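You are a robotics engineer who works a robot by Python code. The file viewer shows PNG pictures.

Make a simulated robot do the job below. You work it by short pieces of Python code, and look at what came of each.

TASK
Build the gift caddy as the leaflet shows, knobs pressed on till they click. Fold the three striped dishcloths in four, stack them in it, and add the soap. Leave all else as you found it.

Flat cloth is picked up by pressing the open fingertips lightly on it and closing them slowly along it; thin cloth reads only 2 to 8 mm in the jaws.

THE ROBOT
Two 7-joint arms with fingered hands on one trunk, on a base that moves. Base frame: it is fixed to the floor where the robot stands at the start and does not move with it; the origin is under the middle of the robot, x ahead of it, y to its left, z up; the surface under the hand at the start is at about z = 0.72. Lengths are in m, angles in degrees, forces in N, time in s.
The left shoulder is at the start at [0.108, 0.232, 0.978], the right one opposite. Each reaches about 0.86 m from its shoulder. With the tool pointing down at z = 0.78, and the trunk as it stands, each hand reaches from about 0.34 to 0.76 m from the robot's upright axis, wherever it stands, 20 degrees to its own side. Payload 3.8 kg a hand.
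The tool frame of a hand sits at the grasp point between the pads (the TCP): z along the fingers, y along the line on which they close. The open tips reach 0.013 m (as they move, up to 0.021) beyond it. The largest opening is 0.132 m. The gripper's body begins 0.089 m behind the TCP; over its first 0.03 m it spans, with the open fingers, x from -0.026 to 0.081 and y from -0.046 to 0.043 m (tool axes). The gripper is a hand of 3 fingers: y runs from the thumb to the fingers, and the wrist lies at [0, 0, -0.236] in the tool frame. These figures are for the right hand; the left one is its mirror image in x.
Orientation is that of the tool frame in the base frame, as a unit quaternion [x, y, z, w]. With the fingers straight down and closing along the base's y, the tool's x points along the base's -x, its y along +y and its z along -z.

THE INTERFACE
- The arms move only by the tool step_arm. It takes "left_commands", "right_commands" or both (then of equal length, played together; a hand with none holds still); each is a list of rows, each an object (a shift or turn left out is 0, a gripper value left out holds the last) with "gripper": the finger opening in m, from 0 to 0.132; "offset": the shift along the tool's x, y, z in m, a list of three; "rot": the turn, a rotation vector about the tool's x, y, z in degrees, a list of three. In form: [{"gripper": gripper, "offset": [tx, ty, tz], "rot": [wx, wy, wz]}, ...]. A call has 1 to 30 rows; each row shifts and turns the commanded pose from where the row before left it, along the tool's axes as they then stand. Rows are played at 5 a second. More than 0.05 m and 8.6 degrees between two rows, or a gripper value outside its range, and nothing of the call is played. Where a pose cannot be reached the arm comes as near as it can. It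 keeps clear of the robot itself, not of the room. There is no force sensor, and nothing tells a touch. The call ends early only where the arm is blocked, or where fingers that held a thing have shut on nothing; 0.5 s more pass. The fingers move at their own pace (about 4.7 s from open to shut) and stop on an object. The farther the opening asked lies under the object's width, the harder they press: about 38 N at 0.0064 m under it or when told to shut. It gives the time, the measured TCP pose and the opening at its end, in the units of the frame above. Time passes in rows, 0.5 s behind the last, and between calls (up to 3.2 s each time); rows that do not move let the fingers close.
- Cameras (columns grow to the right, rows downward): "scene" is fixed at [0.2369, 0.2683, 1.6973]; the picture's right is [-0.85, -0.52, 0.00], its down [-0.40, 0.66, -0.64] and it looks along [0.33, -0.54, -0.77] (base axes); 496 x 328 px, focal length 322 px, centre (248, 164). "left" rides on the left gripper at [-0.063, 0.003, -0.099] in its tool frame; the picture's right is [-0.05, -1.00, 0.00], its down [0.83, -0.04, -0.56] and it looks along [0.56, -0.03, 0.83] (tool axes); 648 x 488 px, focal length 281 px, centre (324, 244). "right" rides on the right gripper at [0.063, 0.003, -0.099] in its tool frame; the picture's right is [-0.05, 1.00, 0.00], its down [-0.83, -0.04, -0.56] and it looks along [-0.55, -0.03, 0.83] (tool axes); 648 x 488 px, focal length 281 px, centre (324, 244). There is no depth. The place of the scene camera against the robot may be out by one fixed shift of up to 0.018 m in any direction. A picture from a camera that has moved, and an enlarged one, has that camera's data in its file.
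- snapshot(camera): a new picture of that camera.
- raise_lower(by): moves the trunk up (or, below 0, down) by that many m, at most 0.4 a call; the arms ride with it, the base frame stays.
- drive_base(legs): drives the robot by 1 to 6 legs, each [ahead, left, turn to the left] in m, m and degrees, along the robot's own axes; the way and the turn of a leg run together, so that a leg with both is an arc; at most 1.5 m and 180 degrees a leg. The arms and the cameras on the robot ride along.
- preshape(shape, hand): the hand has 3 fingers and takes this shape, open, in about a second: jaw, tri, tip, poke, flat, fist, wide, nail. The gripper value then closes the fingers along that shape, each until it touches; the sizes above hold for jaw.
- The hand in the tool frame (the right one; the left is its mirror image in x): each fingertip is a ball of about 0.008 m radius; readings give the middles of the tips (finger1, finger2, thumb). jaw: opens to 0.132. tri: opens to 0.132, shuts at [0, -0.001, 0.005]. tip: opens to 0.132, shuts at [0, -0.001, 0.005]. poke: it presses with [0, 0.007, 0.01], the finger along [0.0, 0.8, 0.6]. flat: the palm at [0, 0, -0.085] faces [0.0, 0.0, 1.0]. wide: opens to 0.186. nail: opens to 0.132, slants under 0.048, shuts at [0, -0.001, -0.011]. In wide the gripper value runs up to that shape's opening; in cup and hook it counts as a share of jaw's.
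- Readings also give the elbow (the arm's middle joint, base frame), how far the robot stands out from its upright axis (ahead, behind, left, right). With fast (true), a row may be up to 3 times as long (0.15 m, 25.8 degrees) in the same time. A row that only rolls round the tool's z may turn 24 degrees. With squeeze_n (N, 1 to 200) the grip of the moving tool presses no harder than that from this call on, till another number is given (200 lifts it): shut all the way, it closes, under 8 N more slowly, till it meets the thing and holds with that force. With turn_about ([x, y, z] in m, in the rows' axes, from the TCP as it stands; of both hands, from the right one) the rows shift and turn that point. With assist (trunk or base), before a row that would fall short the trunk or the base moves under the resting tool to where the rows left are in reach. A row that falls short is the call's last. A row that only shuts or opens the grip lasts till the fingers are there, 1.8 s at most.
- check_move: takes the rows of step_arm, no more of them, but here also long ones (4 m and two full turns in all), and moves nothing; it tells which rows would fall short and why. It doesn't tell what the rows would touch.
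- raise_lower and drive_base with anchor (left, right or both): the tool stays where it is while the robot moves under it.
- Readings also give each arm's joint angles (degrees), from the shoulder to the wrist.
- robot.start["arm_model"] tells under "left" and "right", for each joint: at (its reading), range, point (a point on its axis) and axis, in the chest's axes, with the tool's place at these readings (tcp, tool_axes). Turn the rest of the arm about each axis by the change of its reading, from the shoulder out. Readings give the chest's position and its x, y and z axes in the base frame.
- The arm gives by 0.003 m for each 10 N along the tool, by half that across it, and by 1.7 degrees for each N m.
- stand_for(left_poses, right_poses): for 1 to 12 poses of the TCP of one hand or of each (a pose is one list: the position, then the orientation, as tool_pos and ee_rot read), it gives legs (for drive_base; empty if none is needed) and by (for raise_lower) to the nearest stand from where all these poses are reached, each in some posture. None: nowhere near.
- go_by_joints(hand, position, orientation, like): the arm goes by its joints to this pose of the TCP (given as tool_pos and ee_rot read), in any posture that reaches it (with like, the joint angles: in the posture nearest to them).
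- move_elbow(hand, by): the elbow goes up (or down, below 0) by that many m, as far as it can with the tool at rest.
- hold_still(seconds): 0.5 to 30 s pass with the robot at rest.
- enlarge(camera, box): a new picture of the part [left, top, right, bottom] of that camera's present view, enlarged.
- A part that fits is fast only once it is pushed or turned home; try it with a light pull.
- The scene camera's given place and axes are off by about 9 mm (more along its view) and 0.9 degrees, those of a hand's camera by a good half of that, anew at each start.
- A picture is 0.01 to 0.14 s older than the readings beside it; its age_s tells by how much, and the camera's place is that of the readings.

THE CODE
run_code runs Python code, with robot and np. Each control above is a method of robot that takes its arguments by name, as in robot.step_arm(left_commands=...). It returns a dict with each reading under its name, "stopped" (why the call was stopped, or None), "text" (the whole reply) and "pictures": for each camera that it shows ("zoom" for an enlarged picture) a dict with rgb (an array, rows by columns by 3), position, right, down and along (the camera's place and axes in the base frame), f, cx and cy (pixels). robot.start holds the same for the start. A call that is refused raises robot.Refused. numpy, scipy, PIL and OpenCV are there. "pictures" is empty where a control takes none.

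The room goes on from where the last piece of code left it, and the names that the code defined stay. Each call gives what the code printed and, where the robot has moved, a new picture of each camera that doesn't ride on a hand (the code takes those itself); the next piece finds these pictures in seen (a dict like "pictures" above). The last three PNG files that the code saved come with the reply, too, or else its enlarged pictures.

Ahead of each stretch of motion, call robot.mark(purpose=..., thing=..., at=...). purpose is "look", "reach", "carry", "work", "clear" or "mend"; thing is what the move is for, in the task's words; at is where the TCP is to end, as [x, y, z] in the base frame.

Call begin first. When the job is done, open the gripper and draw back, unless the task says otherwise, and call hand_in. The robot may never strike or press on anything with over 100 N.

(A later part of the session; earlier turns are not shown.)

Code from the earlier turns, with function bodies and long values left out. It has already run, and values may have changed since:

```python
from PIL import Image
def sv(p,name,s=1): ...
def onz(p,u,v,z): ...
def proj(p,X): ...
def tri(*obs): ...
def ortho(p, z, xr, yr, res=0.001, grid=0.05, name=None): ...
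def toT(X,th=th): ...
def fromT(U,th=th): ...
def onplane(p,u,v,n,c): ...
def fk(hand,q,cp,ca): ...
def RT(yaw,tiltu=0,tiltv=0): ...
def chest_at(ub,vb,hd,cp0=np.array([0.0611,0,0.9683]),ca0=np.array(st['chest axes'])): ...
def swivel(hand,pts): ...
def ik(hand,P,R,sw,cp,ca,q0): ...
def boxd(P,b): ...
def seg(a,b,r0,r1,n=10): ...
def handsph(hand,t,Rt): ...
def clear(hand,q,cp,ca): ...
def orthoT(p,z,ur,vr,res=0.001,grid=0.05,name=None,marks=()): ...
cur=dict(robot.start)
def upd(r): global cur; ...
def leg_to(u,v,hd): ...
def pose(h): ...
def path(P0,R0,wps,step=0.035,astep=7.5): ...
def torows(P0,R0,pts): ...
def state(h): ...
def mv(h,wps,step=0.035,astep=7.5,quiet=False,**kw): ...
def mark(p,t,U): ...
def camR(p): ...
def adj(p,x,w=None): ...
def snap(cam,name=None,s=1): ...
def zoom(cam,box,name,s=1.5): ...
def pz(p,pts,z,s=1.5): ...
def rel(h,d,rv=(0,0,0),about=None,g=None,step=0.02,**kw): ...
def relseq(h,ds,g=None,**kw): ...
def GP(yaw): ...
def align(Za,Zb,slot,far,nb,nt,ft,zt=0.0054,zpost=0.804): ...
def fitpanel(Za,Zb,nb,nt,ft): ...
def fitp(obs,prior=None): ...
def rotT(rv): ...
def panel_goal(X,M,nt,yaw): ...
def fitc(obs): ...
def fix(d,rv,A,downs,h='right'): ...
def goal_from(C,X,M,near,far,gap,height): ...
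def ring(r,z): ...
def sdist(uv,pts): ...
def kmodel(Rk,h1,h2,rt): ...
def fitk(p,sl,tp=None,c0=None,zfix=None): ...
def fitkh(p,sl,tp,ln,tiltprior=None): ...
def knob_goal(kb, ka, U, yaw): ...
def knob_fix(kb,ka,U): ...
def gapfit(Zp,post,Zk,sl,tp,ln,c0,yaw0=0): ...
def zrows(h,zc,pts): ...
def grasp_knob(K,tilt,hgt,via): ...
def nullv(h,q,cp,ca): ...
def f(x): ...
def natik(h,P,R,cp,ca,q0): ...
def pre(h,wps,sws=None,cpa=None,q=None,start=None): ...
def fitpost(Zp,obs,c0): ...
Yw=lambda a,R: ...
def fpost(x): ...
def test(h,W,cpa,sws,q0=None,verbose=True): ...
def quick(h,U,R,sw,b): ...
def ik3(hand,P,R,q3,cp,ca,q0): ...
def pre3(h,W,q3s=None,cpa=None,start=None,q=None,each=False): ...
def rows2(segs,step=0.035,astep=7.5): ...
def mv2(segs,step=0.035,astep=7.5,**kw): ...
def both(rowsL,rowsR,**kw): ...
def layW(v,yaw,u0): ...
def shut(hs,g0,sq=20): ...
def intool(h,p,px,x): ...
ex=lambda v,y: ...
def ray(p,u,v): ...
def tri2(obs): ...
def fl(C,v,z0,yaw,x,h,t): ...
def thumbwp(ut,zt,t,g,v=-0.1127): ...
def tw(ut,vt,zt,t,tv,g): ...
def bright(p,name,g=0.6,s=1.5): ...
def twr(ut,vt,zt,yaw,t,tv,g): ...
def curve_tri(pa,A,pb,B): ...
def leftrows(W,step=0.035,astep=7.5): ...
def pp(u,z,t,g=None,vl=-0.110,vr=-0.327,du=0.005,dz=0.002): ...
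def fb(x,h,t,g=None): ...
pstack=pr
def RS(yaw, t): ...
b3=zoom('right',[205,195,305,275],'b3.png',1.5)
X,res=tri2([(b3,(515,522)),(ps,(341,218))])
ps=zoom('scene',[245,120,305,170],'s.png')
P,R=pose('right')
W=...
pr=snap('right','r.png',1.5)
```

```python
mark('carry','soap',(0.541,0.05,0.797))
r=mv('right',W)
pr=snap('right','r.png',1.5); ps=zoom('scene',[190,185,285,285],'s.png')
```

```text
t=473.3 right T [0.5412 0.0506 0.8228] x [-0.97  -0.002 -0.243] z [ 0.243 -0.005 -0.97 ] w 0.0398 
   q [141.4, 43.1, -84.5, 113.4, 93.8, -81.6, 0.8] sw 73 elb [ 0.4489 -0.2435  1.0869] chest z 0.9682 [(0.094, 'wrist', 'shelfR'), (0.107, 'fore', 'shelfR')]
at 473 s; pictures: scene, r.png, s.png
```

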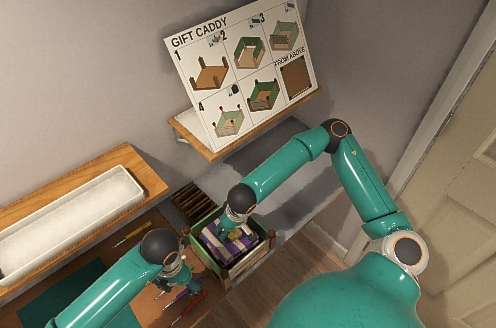

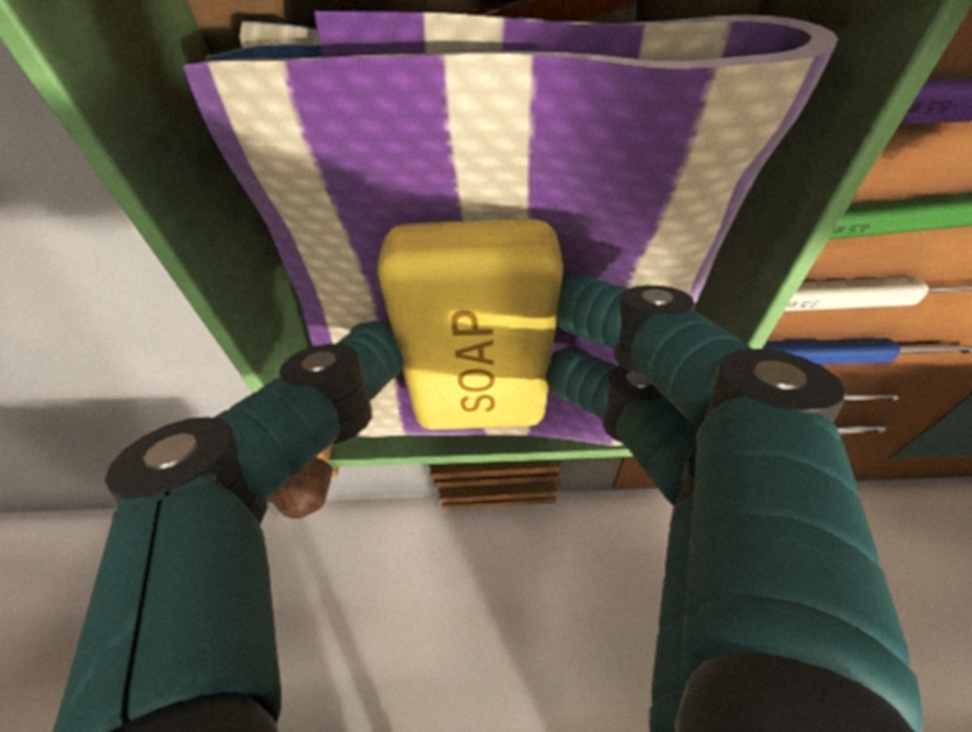

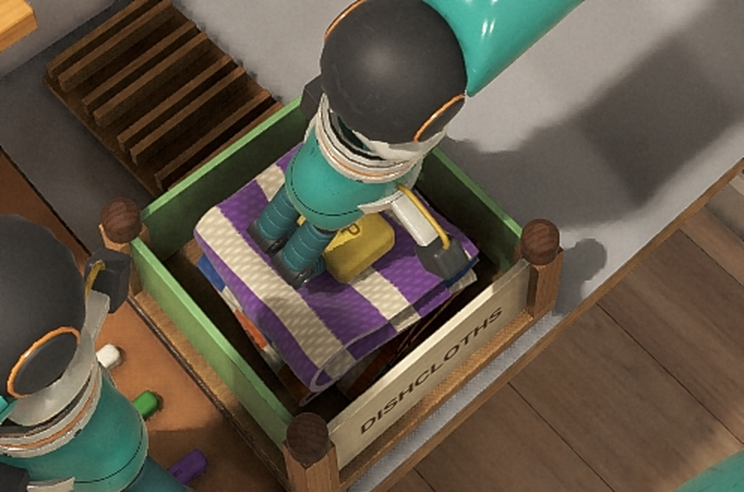

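```python
for n,p1,p2 in [('top corner',(235,130),(187,65)),('lower corner',(318,107),(317,11)),('blue lower',(267,118),(241,22)),('w2a',(390,120),(442,57)),('w2b',(443,119),(534,56)),('w3a',(539,120),(712,69)),('w3b',(594,112),(812,58)),('low w5',(381,105),(423,13)),('low w4',(532,106),(643,22))]:
    print(n,tri2([(pstack,p1),(pr,p2)]))
print(pz(pr,[(462,219),(528,219),(330,250),(637,275)],0.78))
```

```text
top corner (array([ 0.4747, -0.0109,  0.7925]), [0.0002, 0.0002])
lower corner (array([0.4694, 0.0156, 0.7723]), [0.0001, 0.0001])
blue lower (array([ 0.4724, -0.0114,  0.7558]), [0.0001, 0.0001])
w2a (array([0.4743, 0.0474, 0.8031]), [0.0002, 0.0002])
w2b (array([0.475 , 0.0661, 0.8039]), [0.0002, 0.0002])
w3a (array([0.4768, 0.0985, 0.8139]), [0.0002, 0.0002])
w3b (array([0.4759, 0.1175, 0.8127]), [0.0002, 0.0002])
low w5 (array([0.47  , 0.0423, 0.7809]), [0.0002, 0.0002])
low w4 (array([0.4768, 0.1046, 0.752 ]), [0.0028, 0.0028])
[[0.52193 0.04677]
 [0.52313 0.06814]
 [0.53071 0.00068]
 [0.54726 0.10836]]
at 473 s; pictures: none, as the robot has not moved
```

```python
r=mv('right',[((0.541,0.052,0.810),RS(180,14),None,0.007),((0.541,0.052,0.799),RS(180,14),None,0.004)])
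pr=snap('right','r.png',1.5); ps=zoom('scene',[190,185,285,285],'s.png')
```

```text
t=474.7 right T [0.5401 0.0521 0.8023] x [-0.969 -0.004 -0.247] z [ 0.247 -0.002 -0.969] w 0.0398 
   q [139.5, 42.2, -85.7, 114.3, 90.9, -80.3, 2.4] sw 73 elb [ 0.453  -0.2411  1.0761] chest z 0.9682 [(0.101, 'wrist', 'shelfR'), (0.11, 'fore', 'shelfR')]
at 475 s; pictures: scene, r.png, s.png
```

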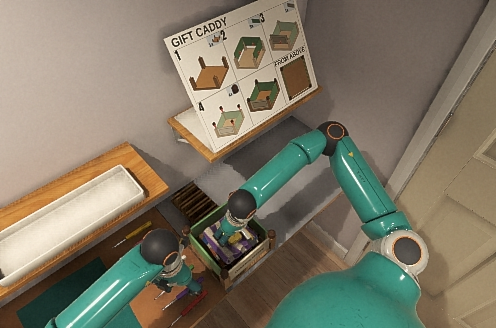

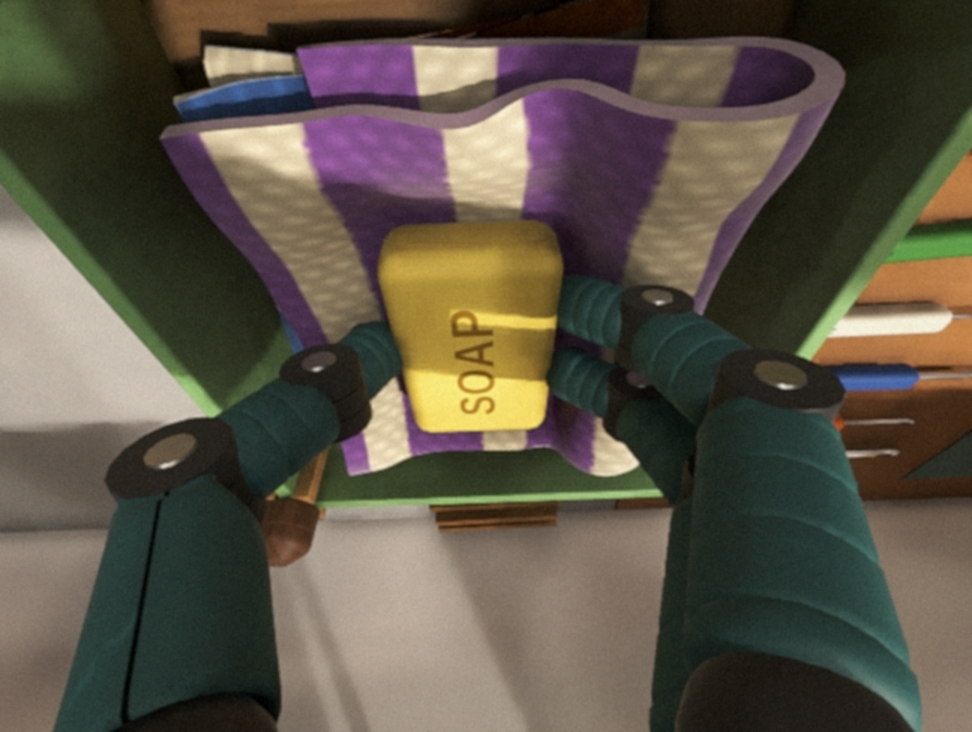

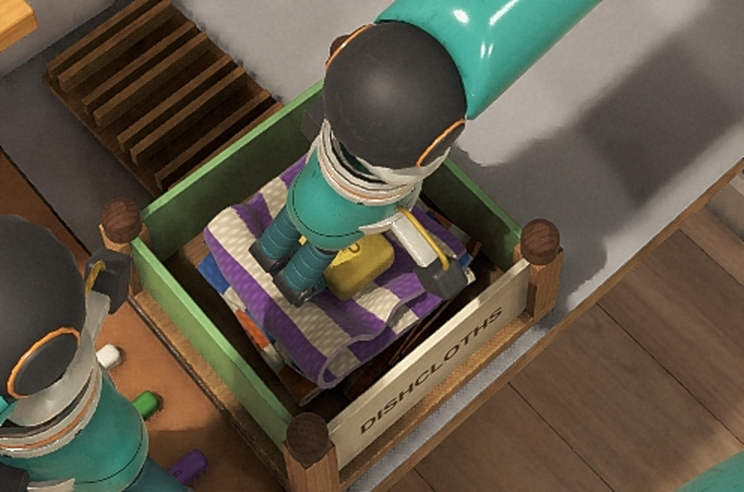

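```python
mark('clear','soap',(0.47,-0.10,0.90))
r=mv('right',[((0.541,0.052,0.804),RS(180,14),0.04),((0.541,0.052,0.806),RS(180,14),0.046),((0.541,0.052,0.808),RS(180,14),0.052),((0.541,0.052,0.812),RS(180,14),0.057),((0.540,0.052,0.835),RS(180,13),0.064,0.012),((0.53,0.05,0.88),RS(180,8),0.075,0.024)])
pr=snap('right','r.png',1.5)
pre3('right',[((0.49,-0.04,0.905),RT(180,4)),((0.47,-0.16,0.905),RT(180,0))],q3s=(-95,-75))
ps=zoom('scene',[190,185,285,285],'s.png')
```

```text
t=476.9 right T [0.5306 0.0493 0.8766] x [-0.991  0.007 -0.137] z [ 0.137  0.003 -0.991] w 0.0745 
   q [145.2, 44.3, -80.4, 107.2, 106.0, -86.9, -5.5] sw 74 elb [ 0.4395 -0.2441  1.1099] chest z 0.9681 [(0.076, 'wrist', 'shelfR'), (0.084, 'palm', 'shelfR')]
right q3 -95 ikerr 0 [(('wrist', 'shelfR'), (0.084, [0.52, 0.02, 0.89])), (('upper', 'frame'), (0.084, [0.47, -0.16, 0.9])), (('fore', 'frame'), (0.089, [0.47, -0.16, 0.9]))] end q [156  82 -95 122 120 -90 -31]
right q3 -75 ikerr 0 [(('upper', 'frame'), (0.076, [0.47, -0.16, 0.9])), (('fore', 'frame'), (0.082, [0.47, -0.16, 0.9])), (('wrist', 'shelfR'), (0.084, [0.52, 0.02, 0.89]))] end q [140  82 -75 122 117 -97 -27]
at 477 s; pictures: scene, r.png, s.png
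```

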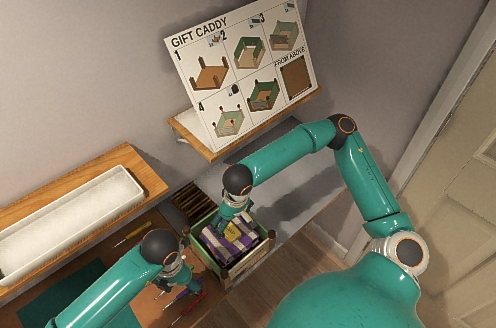

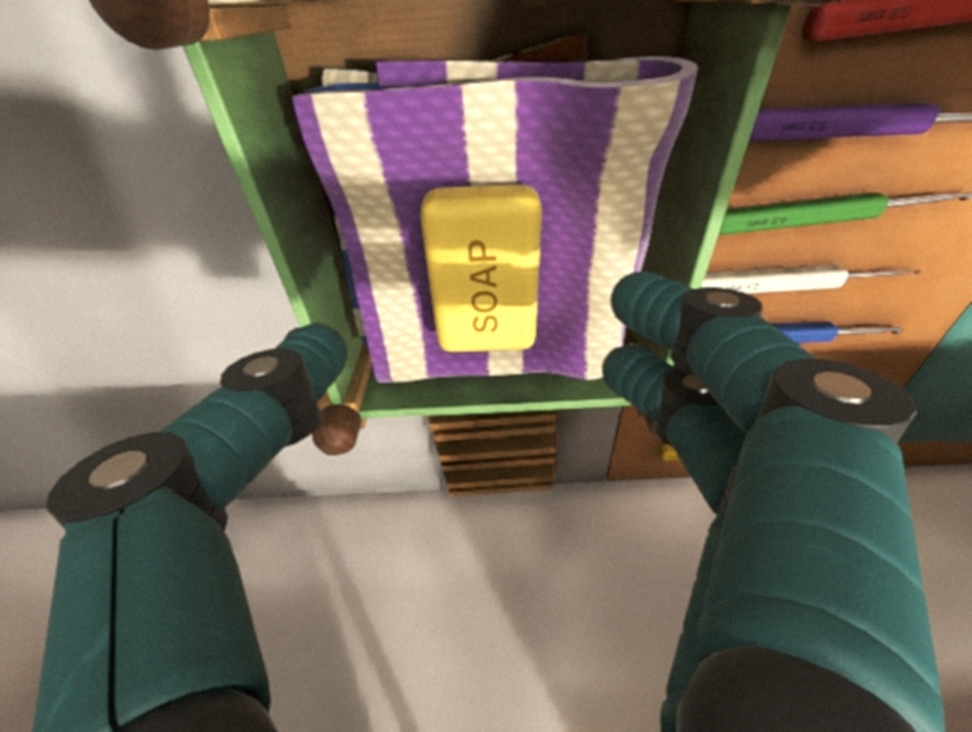

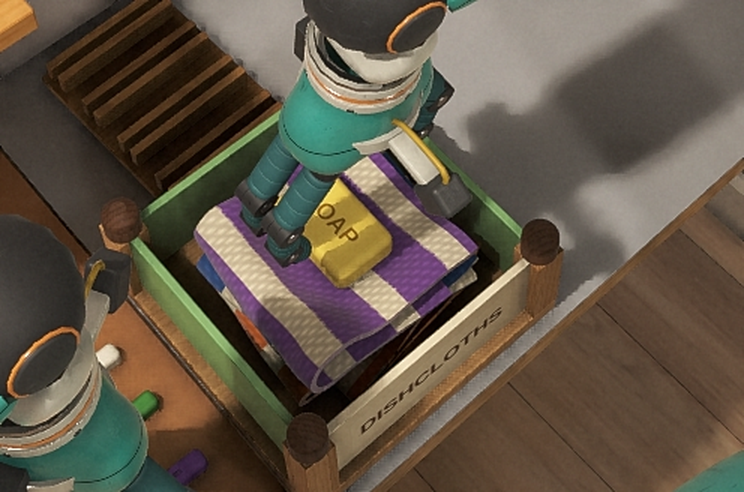

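```python
mark('clear','gift caddy',(0.47,-0.16,0.905))
r=mv2([((None,None,0.07),((0.49,-0.04,0.905),RT(180,4),0.10)),((None,None,0.10),((0.47,-0.16,0.905),RT(180,0),0.125))],step=0.025)
pc=zoom('scene',[190,185,285,285],'c.png')
pf=snap('scene','f.png',2)
Image.fromarray(robot.start['pictures']['scene']['rgb']).resize((992,656),Image.BICUBIC).save('start.png')
```

```text
t=479.3 left T [0.4738 0.2695 0.8795] x [-0.5    0.866 -0.003] z [ 0.001 -0.003 -1.   ] w 0.098 
   q [120.4, 96.1, -52.5, 138.5, -59.3, 98.6, -64.2] sw 91 elb [0.4268 0.5594 1.0559] chest z 0.9679 [(0.104, 'cam', 'shelfL'), (0.11, 'palm', 'shelfL')]
t=479.3 right T [ 0.4702 -0.1604  0.9054] x [-1.    -0.004  0.001] z [-0.001  0.004 -1.   ] w 0.124 
   q [139.4, 81.7, -74.3, 122.1, 117.4, -97.3, -27.0] sw 85 elb [ 0.3151 -0.4114  1.0901] chest z 0.9679 [(0.076, 'upper', 'frame'), (0.082, 'fore', 'frame')]
at 479 s; pictures: scene, c.png, f.png, start.png
```

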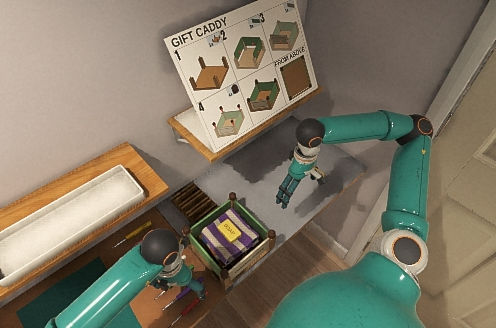

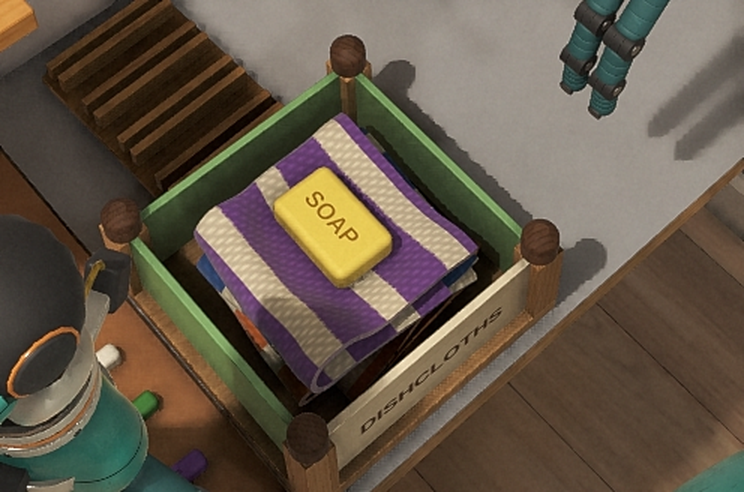

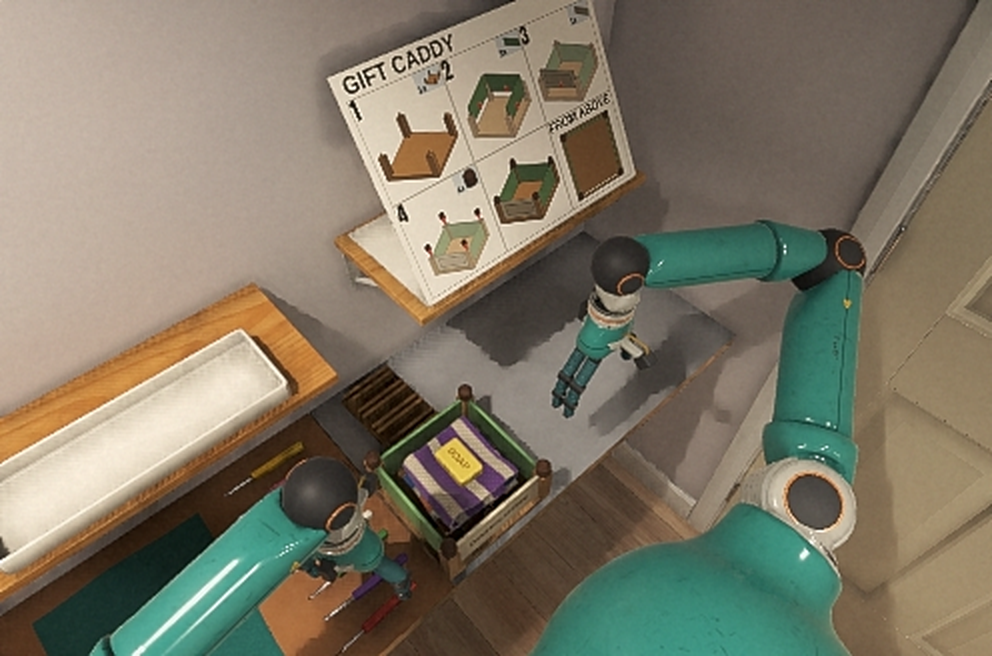

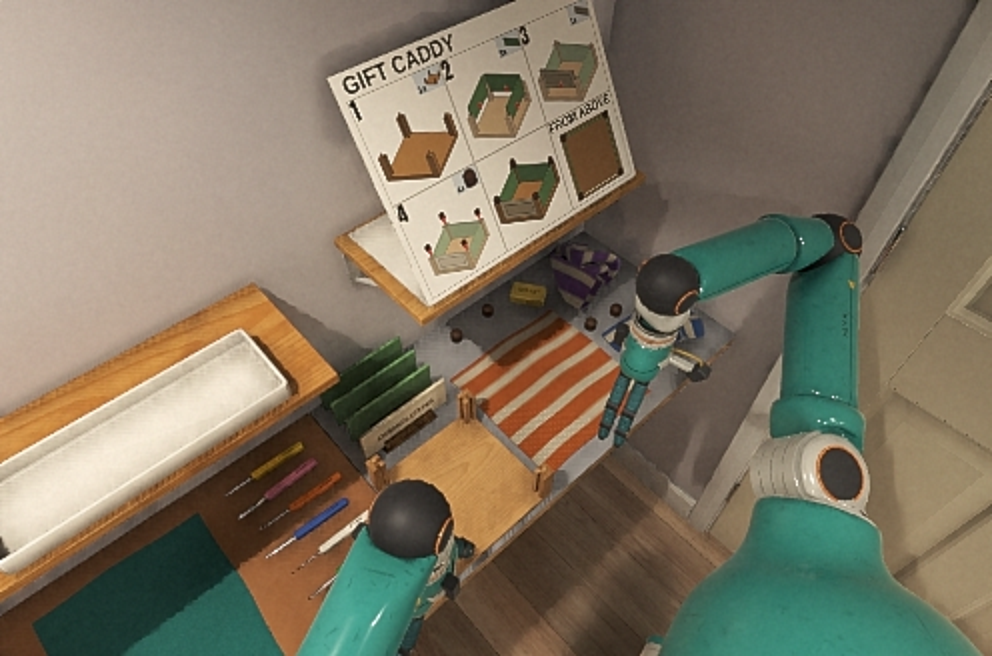

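Request:
hand_in()

```text
Handed in.
```

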